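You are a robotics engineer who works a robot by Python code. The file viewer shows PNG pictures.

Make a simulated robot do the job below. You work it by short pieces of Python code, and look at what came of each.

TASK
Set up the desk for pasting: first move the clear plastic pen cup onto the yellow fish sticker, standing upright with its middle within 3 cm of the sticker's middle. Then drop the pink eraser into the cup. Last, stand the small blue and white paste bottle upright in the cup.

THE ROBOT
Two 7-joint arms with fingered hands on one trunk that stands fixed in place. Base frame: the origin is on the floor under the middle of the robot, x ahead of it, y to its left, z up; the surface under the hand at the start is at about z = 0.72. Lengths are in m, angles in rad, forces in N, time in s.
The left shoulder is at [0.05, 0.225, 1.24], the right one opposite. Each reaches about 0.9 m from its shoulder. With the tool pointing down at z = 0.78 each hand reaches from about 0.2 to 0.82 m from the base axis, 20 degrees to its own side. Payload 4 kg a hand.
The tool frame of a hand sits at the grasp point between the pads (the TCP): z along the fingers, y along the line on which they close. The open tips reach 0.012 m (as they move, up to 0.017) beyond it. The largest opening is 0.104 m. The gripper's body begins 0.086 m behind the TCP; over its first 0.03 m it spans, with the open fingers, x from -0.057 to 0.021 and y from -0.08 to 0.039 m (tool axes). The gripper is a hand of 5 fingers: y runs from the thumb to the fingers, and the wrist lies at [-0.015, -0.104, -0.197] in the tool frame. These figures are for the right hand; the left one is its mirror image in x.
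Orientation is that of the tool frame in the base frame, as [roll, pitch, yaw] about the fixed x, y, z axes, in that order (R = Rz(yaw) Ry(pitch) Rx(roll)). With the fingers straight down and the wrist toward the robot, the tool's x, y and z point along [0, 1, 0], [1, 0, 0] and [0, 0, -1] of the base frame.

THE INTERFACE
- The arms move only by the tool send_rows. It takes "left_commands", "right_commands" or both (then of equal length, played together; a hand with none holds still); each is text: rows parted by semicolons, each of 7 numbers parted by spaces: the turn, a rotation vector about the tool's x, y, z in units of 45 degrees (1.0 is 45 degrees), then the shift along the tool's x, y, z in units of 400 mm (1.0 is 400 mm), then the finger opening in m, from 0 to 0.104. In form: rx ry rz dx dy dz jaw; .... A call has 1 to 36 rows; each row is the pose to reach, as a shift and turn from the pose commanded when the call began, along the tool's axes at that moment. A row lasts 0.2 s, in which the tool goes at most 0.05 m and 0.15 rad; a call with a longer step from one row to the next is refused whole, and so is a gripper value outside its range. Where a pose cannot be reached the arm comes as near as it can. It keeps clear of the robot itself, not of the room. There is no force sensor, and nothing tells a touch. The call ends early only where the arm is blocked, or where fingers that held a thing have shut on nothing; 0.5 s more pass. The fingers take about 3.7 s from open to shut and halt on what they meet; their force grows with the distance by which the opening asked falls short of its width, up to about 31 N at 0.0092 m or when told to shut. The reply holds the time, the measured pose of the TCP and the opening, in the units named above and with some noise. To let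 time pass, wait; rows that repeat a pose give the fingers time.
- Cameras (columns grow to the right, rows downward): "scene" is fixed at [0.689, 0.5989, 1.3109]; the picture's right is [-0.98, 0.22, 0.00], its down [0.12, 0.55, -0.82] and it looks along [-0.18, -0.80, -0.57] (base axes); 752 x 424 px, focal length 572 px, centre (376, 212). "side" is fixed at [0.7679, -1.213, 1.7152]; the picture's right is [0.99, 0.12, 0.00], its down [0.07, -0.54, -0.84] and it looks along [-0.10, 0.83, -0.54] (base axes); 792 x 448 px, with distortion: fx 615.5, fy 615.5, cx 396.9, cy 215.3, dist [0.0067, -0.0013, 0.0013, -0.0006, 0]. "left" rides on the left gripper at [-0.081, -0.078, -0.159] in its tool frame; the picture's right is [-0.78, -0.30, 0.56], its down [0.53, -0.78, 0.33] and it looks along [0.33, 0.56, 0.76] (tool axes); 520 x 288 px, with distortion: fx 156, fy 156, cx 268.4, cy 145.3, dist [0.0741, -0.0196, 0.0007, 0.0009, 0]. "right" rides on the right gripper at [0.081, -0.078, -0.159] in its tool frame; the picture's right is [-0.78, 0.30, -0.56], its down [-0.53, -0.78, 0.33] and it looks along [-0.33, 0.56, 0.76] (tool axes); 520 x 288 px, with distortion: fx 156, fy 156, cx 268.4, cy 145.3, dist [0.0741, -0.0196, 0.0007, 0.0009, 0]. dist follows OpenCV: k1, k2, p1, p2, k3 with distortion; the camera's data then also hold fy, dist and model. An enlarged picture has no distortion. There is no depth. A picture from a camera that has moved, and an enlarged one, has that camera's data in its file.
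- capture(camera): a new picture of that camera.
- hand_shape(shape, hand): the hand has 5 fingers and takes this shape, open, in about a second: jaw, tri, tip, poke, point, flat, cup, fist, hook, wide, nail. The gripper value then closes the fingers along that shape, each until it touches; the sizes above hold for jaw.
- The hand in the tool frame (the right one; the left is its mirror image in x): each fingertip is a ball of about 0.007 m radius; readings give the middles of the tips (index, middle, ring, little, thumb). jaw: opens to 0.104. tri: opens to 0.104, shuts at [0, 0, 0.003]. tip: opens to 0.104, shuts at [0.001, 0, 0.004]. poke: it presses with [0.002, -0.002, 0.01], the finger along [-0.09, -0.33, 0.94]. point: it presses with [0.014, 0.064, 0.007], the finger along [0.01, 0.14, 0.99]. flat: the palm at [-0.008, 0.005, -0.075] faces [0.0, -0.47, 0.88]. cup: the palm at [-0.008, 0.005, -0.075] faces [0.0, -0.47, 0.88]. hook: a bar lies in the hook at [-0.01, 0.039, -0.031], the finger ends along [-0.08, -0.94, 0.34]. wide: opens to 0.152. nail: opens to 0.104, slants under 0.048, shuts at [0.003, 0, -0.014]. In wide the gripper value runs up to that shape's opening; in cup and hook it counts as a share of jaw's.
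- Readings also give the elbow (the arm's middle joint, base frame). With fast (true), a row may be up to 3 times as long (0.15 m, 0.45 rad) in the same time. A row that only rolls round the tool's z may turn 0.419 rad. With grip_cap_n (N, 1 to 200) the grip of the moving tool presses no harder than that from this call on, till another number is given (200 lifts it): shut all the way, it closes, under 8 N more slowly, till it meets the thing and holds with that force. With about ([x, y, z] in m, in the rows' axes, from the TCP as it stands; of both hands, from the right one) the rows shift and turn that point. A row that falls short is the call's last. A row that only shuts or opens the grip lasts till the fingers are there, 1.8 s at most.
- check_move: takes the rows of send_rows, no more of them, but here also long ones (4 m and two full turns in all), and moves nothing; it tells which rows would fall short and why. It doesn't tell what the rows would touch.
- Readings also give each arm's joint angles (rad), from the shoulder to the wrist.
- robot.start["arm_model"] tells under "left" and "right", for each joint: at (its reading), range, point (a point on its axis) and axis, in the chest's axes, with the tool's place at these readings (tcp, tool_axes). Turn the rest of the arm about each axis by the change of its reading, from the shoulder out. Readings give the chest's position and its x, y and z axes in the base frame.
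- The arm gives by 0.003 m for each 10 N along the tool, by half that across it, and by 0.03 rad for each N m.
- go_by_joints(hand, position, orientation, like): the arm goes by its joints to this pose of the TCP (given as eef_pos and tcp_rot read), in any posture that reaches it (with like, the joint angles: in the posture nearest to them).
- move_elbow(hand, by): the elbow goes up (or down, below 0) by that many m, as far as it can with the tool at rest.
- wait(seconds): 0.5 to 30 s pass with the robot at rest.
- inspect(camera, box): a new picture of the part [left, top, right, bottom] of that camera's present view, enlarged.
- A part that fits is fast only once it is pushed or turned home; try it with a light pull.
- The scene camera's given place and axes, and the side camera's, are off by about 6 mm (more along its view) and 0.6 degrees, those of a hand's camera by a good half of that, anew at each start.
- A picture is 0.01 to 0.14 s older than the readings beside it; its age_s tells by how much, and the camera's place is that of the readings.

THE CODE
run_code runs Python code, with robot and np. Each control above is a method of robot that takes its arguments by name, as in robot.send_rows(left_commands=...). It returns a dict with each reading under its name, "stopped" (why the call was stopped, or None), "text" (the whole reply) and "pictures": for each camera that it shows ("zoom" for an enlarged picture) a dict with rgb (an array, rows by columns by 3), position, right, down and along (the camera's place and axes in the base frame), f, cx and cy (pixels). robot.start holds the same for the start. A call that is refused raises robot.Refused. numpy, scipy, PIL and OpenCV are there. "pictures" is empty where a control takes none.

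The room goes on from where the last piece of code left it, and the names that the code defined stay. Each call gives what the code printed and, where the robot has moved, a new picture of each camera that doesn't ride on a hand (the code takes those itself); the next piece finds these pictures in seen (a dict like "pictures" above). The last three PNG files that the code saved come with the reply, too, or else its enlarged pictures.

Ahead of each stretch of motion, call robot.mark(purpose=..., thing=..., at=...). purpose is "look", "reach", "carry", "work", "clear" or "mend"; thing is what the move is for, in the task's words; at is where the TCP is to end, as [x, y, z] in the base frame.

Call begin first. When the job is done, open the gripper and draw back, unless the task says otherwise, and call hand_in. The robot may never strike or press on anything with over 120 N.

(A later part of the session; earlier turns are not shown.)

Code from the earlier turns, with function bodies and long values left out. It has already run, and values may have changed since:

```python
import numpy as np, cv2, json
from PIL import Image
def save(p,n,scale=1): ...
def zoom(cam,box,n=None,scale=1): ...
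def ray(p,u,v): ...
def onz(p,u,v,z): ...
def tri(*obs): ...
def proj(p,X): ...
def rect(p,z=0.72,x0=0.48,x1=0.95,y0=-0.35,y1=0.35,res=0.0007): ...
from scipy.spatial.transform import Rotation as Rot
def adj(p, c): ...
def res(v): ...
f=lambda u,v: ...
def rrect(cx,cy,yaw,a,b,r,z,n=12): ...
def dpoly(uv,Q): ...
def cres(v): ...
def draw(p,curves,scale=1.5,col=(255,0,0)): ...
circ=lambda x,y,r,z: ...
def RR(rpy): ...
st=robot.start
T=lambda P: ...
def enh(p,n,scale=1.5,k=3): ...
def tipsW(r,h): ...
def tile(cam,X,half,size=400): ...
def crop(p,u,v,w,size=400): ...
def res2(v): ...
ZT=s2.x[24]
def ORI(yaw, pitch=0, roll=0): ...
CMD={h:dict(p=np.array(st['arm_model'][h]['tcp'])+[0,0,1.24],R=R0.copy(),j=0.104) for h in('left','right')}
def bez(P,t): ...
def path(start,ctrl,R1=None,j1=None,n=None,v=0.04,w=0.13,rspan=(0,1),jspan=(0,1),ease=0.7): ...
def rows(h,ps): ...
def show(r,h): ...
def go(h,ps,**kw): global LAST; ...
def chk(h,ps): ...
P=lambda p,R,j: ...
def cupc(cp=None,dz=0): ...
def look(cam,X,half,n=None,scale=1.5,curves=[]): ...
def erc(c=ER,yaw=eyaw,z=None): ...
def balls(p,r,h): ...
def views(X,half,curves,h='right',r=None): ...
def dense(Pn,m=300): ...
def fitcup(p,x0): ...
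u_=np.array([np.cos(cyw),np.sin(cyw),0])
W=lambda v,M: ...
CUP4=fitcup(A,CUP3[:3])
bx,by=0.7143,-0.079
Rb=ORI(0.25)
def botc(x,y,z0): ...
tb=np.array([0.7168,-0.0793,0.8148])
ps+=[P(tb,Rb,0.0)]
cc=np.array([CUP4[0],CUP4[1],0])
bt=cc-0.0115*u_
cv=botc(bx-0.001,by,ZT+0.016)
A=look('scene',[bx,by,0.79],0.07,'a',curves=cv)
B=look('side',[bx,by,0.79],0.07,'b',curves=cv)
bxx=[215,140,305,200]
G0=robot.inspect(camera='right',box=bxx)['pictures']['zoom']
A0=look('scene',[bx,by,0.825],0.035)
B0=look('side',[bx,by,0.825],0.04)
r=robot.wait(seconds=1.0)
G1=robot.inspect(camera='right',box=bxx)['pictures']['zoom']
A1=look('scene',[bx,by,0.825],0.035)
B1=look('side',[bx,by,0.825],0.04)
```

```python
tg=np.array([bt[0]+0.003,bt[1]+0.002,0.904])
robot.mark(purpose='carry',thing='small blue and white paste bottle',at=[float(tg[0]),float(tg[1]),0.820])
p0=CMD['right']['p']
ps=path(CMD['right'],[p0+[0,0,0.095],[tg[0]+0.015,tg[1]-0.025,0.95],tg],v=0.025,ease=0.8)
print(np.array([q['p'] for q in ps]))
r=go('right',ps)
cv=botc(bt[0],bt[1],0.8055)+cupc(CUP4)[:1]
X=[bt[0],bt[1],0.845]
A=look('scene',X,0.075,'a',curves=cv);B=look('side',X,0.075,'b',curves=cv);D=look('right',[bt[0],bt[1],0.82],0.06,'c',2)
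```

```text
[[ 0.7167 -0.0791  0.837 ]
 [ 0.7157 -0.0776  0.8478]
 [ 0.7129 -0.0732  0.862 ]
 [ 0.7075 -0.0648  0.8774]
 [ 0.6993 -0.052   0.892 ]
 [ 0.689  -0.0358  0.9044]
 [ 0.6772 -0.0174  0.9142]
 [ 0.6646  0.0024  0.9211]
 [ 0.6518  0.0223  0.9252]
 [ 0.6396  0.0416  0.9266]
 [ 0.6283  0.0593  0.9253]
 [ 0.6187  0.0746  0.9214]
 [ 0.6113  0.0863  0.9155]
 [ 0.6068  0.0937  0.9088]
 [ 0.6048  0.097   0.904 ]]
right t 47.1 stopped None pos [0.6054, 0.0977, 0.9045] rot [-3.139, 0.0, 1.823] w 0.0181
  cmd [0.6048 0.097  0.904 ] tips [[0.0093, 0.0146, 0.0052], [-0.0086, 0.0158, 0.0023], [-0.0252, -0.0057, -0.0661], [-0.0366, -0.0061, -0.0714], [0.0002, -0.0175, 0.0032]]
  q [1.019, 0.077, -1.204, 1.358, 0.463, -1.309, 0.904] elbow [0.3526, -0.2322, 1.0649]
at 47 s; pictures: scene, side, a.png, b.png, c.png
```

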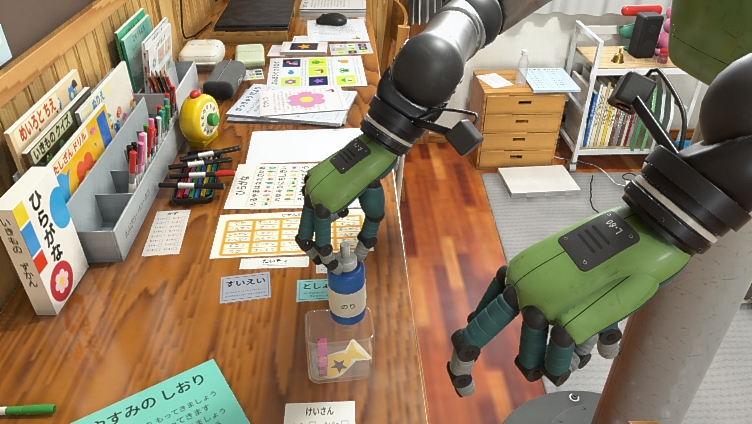

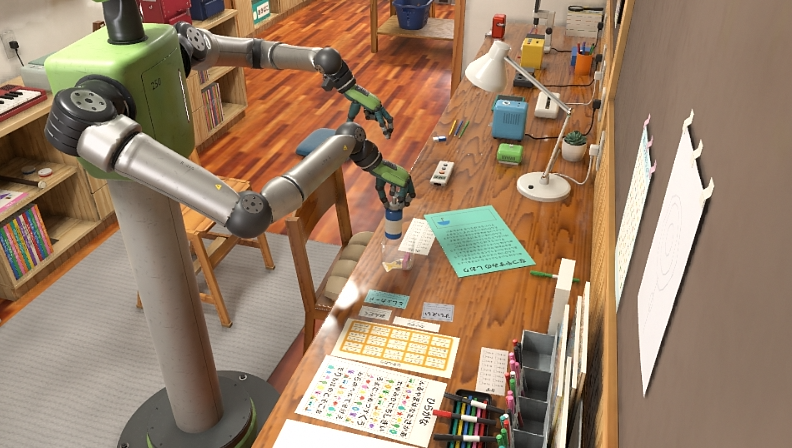

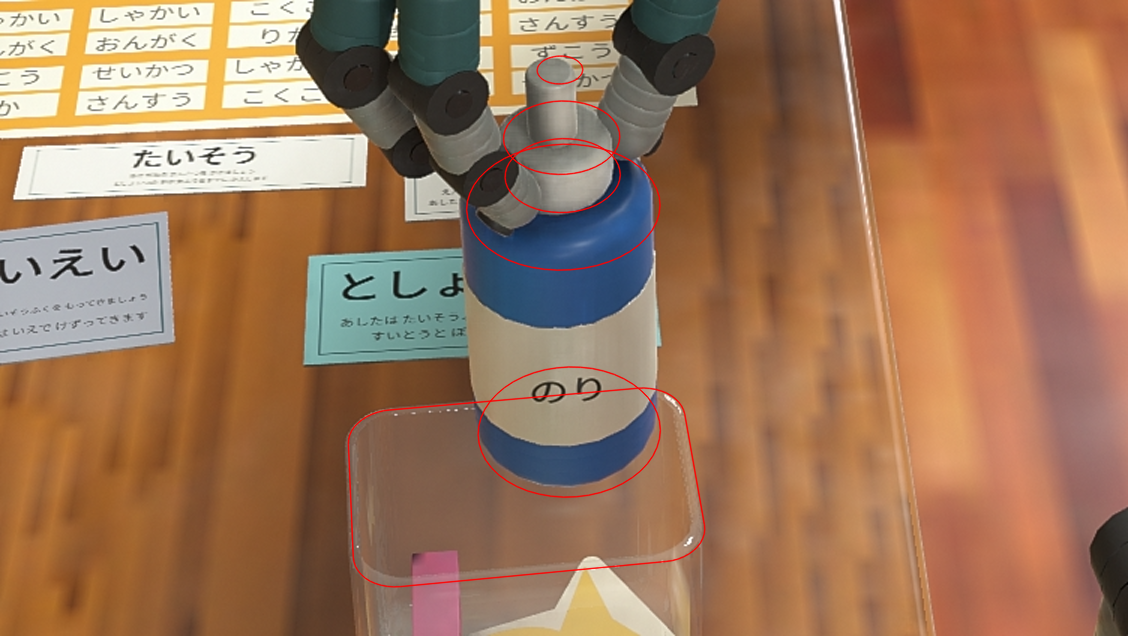

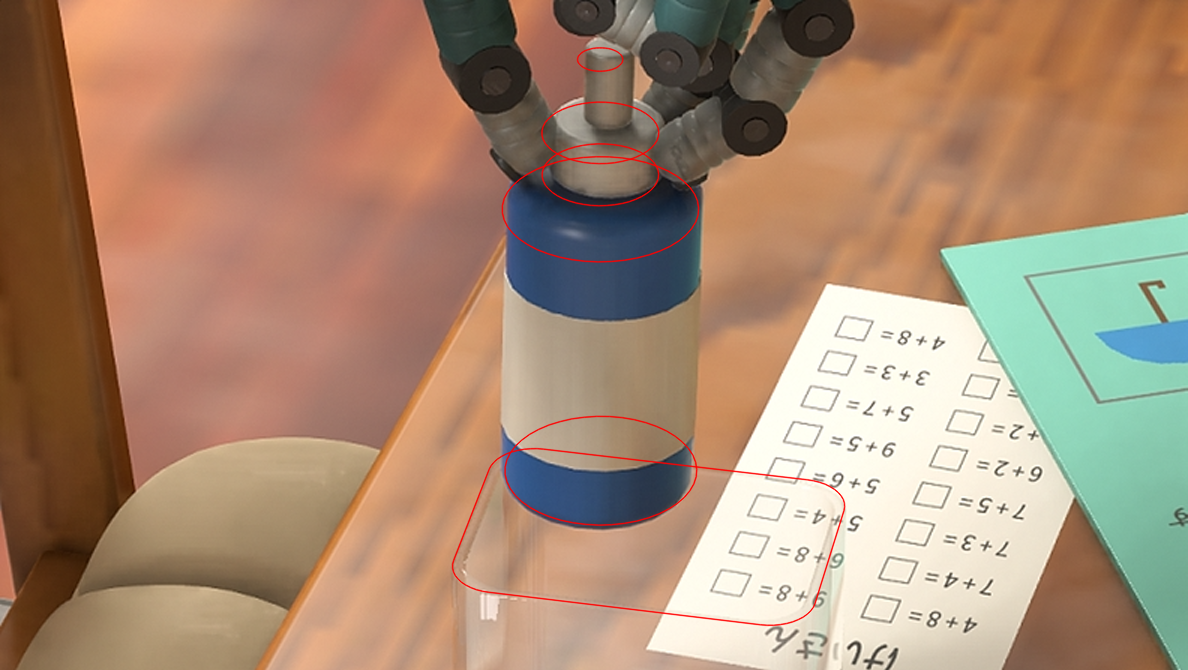

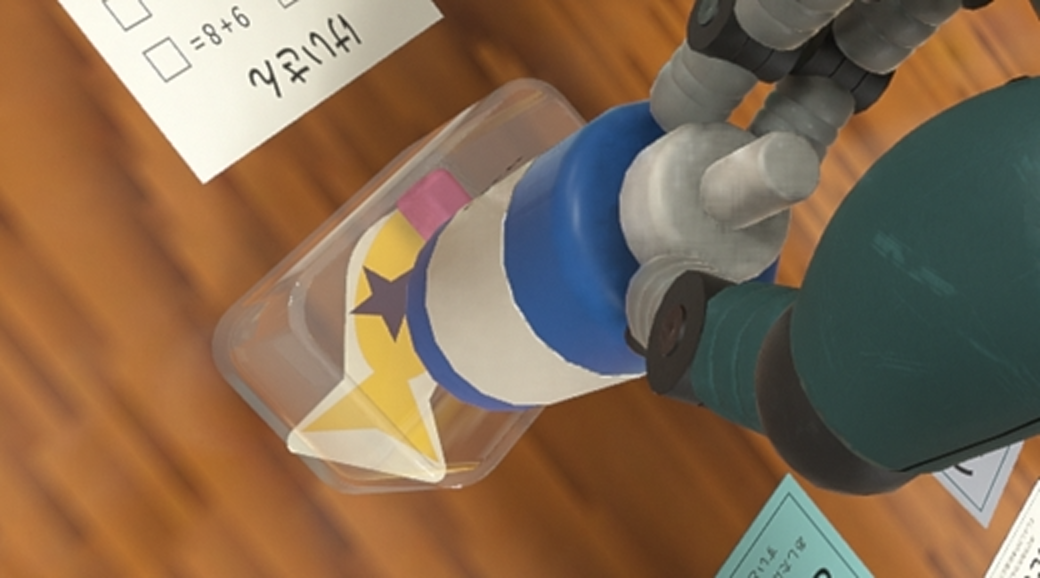

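```python
Rn=Rot.from_rotvec([0.046,-0.016,0]).as_matrix()@Rb
p0=CMD['right']['p'];q=p0+[-0.0012,-0.0010,0]
robot.mark(purpose='carry',thing='small blue and white paste bottle',at=[float(q[0]),float(q[1]),0.8195])
ps=path(CMD['right'],[[q[0],q[1],0.893]],Rn,n=2,ease=0)
ps+=path(ps[-1],[[q[0],q[1],0.825]],n=6,ease=0.4)
ps+=path(ps[-1],[[q[0],q[1],0.8195]],n=2,ease=0)
r=go('right',ps)
cv=botc(bt[0],bt[1],0.7222)+cupc(CUP4)[:1]
X=[bt[0],bt[1],0.778]
A=look('scene',X,0.07,'a',curves=cv);B=look('side',X,0.07,'b',curves=cv);D=look('right',[bt[0],bt[1],0.78],0.06,'c',2)
```

```text
right t 49.3 stopped None pos [0.6031, 0.0966, 0.822] rot [3.114, -0.043, 1.825] w 0.0188
  cmd [0.6036 0.096  0.8195] tips [[0.0093, 0.0146, 0.0052], [-0.0086, 0.0158, 0.0023], [-0.0252, -0.0057, -0.0661], [-0.0366, -0.0061, -0.0714], [-0.0005, -0.0181, 0.0017]]
  q [0.902, 0.082, -1.251, 1.255, 0.363, -1.098, 0.948] elbow [0.3315, -0.2353, 1.0299]
at 49 s; pictures: scene, side, a.png, b.png, c.png
```

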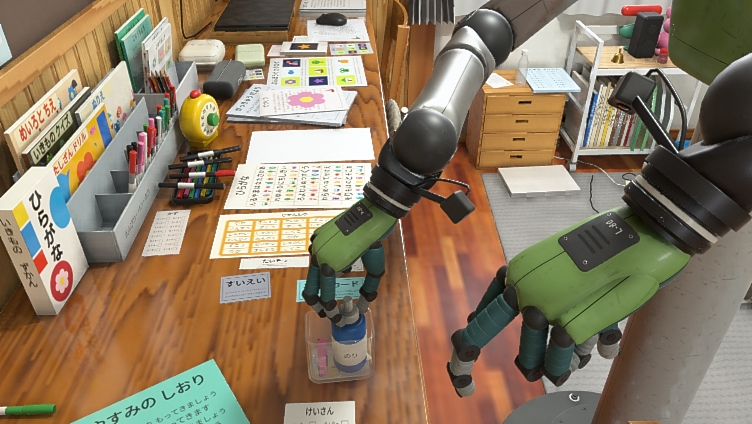

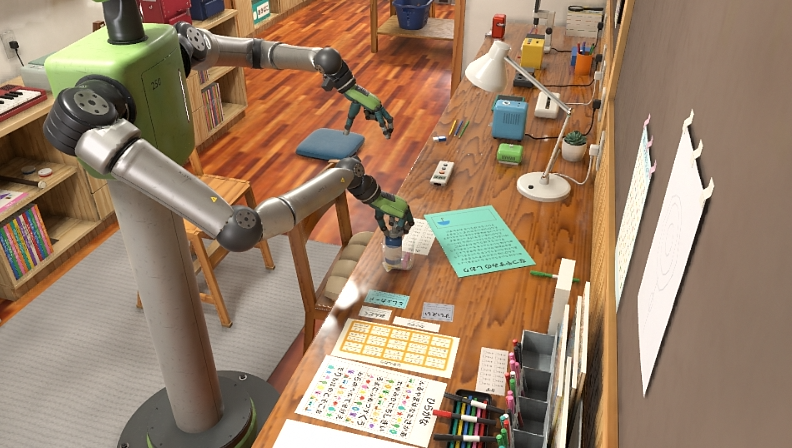

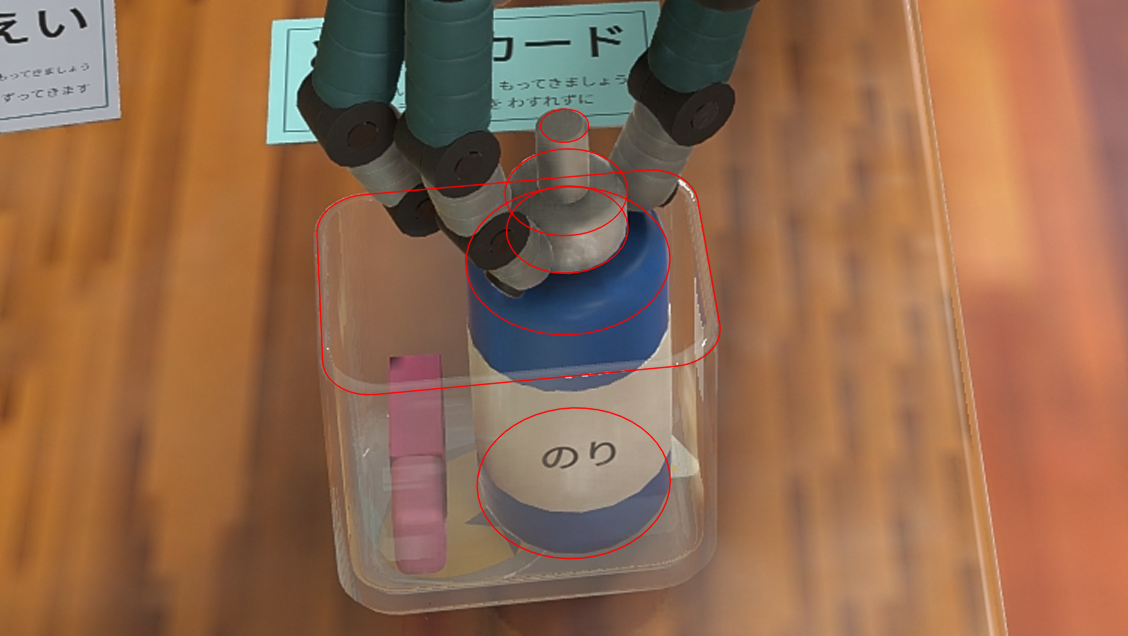

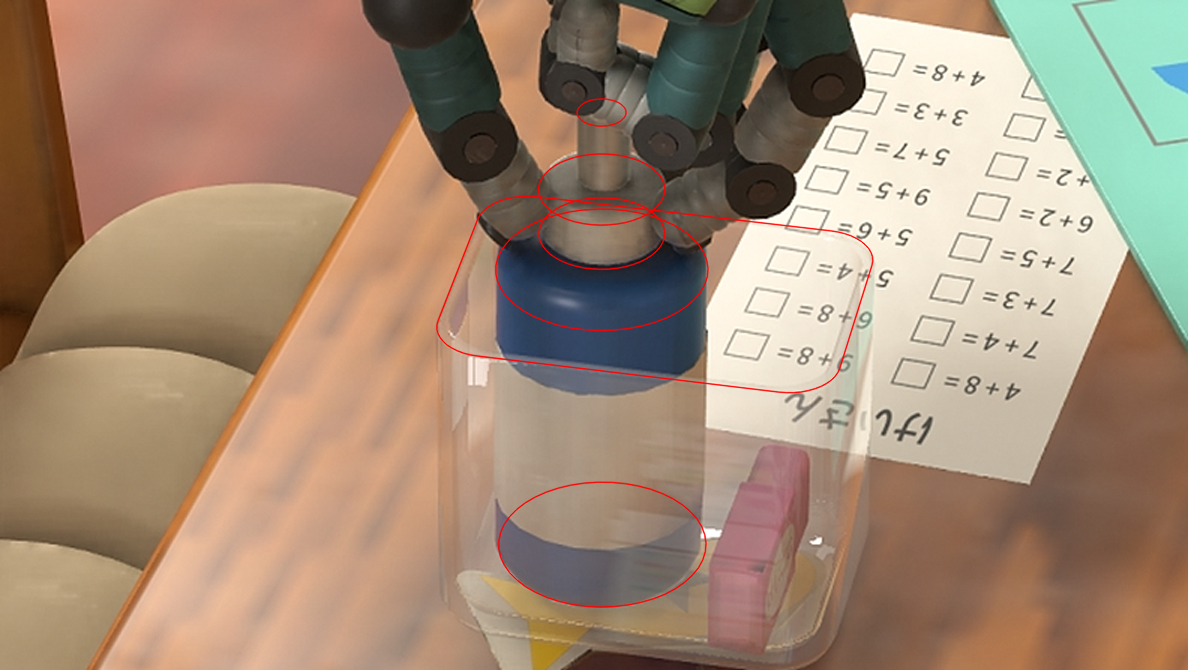

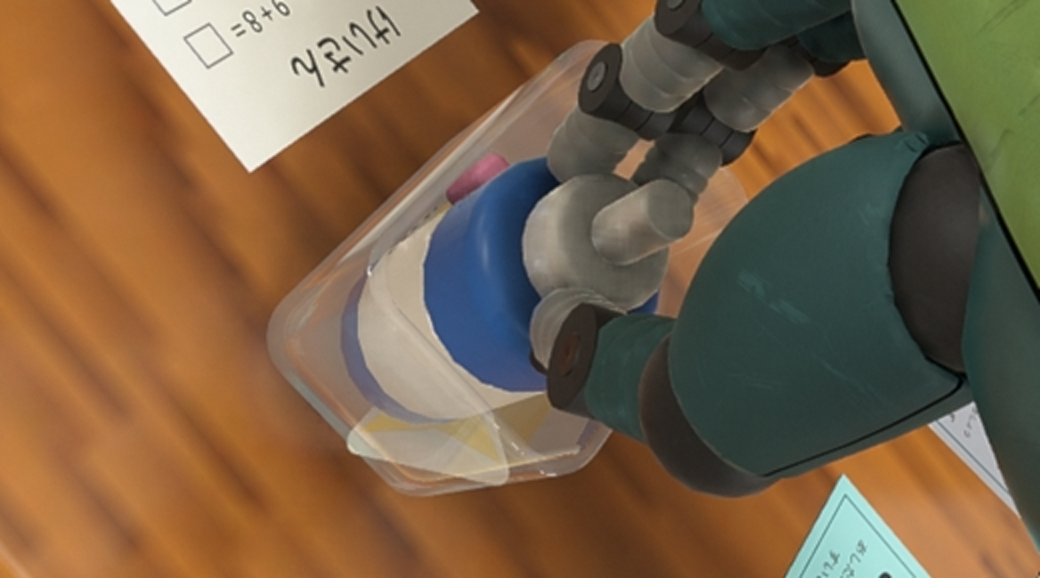

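```python
park=[0.53,-0.18,0.99]
robot.mark(purpose='clear',thing='small blue and white paste bottle',at=park)
p0=CMD['right']['p']
ps=[P(p0,CMD['right']['R'],0.046)]
up=path(ps[-1],[p0+[0,0,0.08],p0+[0,0,0.14],park],ORI(0.1),0.09,rspan=(0.3,1),jspan=(0.05,0.9))
print(np.array([q['p'] for q in up])[:6])
r=go('right',ps+up)
A=look('scene',X,0.07,'a');B=look('side',X,0.07,'b')
CUP5=fitcup(A,CUP4[:3]);print(CUP5[:3],'off sticker',np.linalg.norm(CUP5[:2]-[0.6125,0.0866]))
now={c:robot.capture(camera=c)['pictures'][c]['rgb'] for c in('scene','side')}
Image.fromarray(np.vstack([np.hstack([st['pictures'][c]['rgb'][:424,:752],now[c][:424,:752]]) for c in now])).save('c.png')
```

```text
[[0.6036 0.096  0.8326]
 [0.6033 0.0951 0.8536]
 [0.6021 0.0903 0.8806]
 [0.5981 0.0755 0.909 ]
 [0.5911 0.0491 0.9324]
 [0.5823 0.016  0.9493]]
right t 53.6 stopped None pos [0.5305, -0.1806, 0.9904] rot [3.139, -0.003, 1.675] w 0.0888
  cmd [ 0.53 -0.18  0.99] tips [[0.0094, 0.0528, 0.0037], [-0.0091, 0.052, 0.004], [-0.025, -0.0068, -0.0552], [-0.0369, -0.0081, -0.0616], [0.0, -0.0524, 0.0034]]
  q [0.923, 0.838, -0.949, 2.072, 0.731, -1.456, 0.906] elbow [0.2571, -0.4749, 1.0996]
[ 0.6137  0.094  -0.0935] off sticker 0.0075046559043197986
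at 54 s; pictures: scene, side, a.png, b.png, c.png
```

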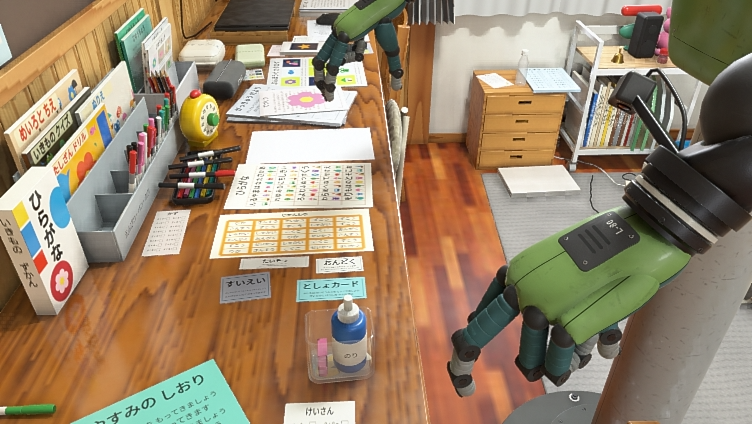

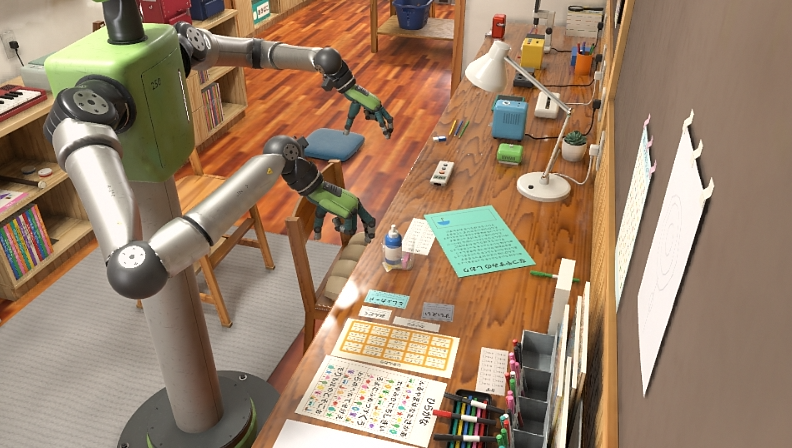

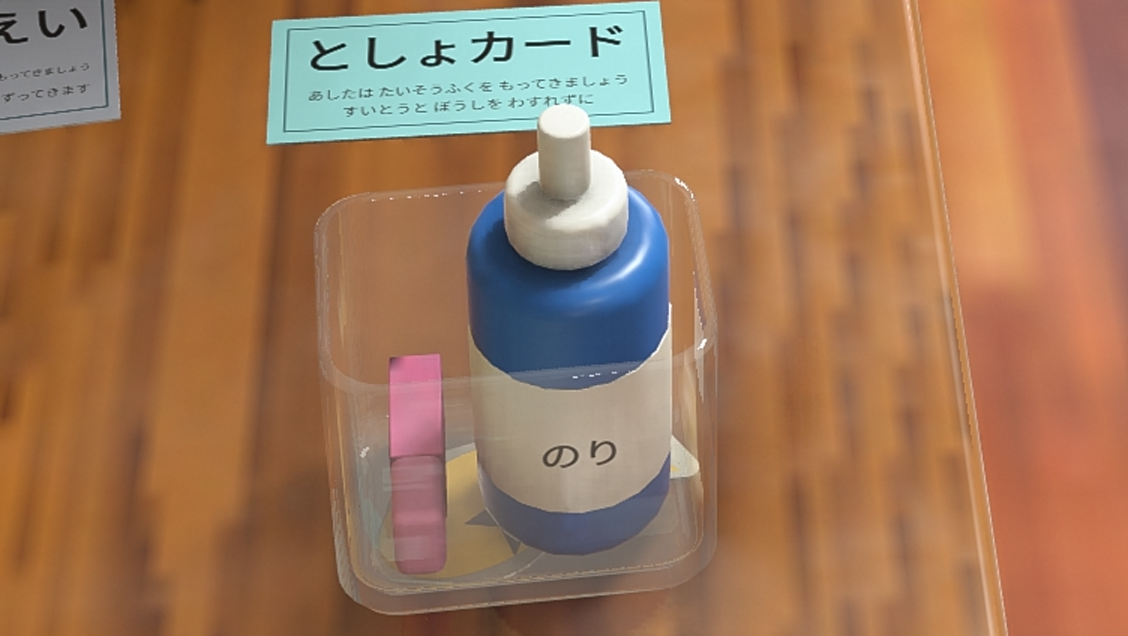

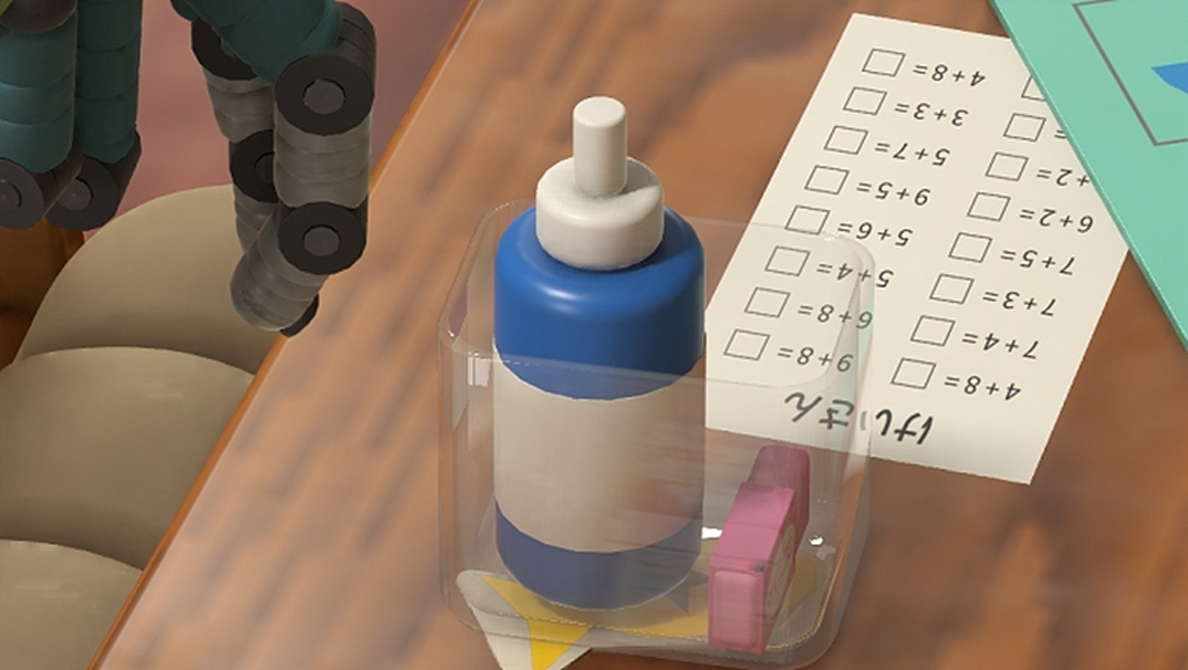

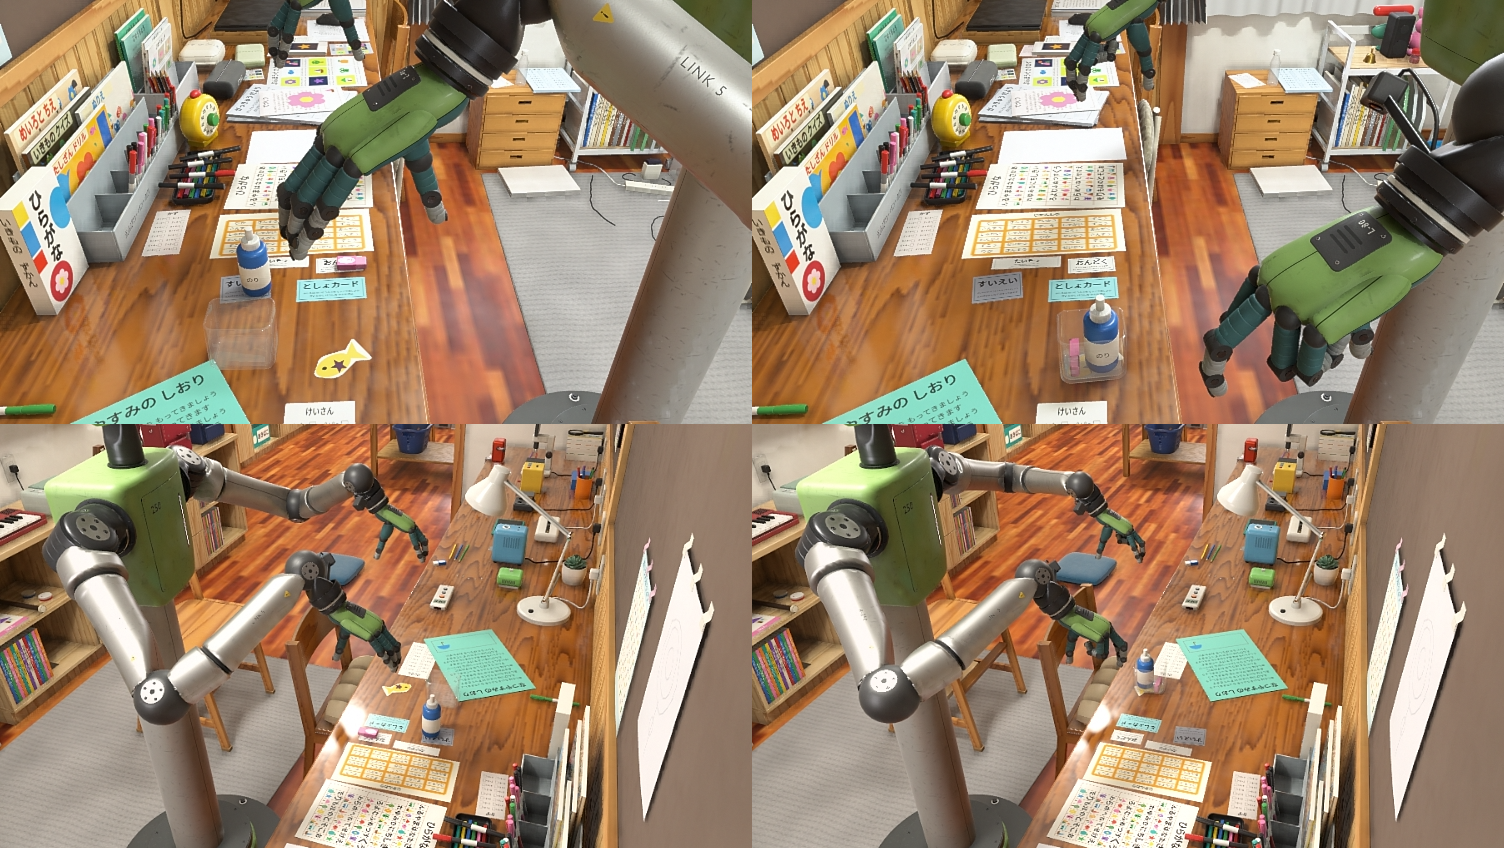

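Request:
hand_in()

```text
Handed in.
```

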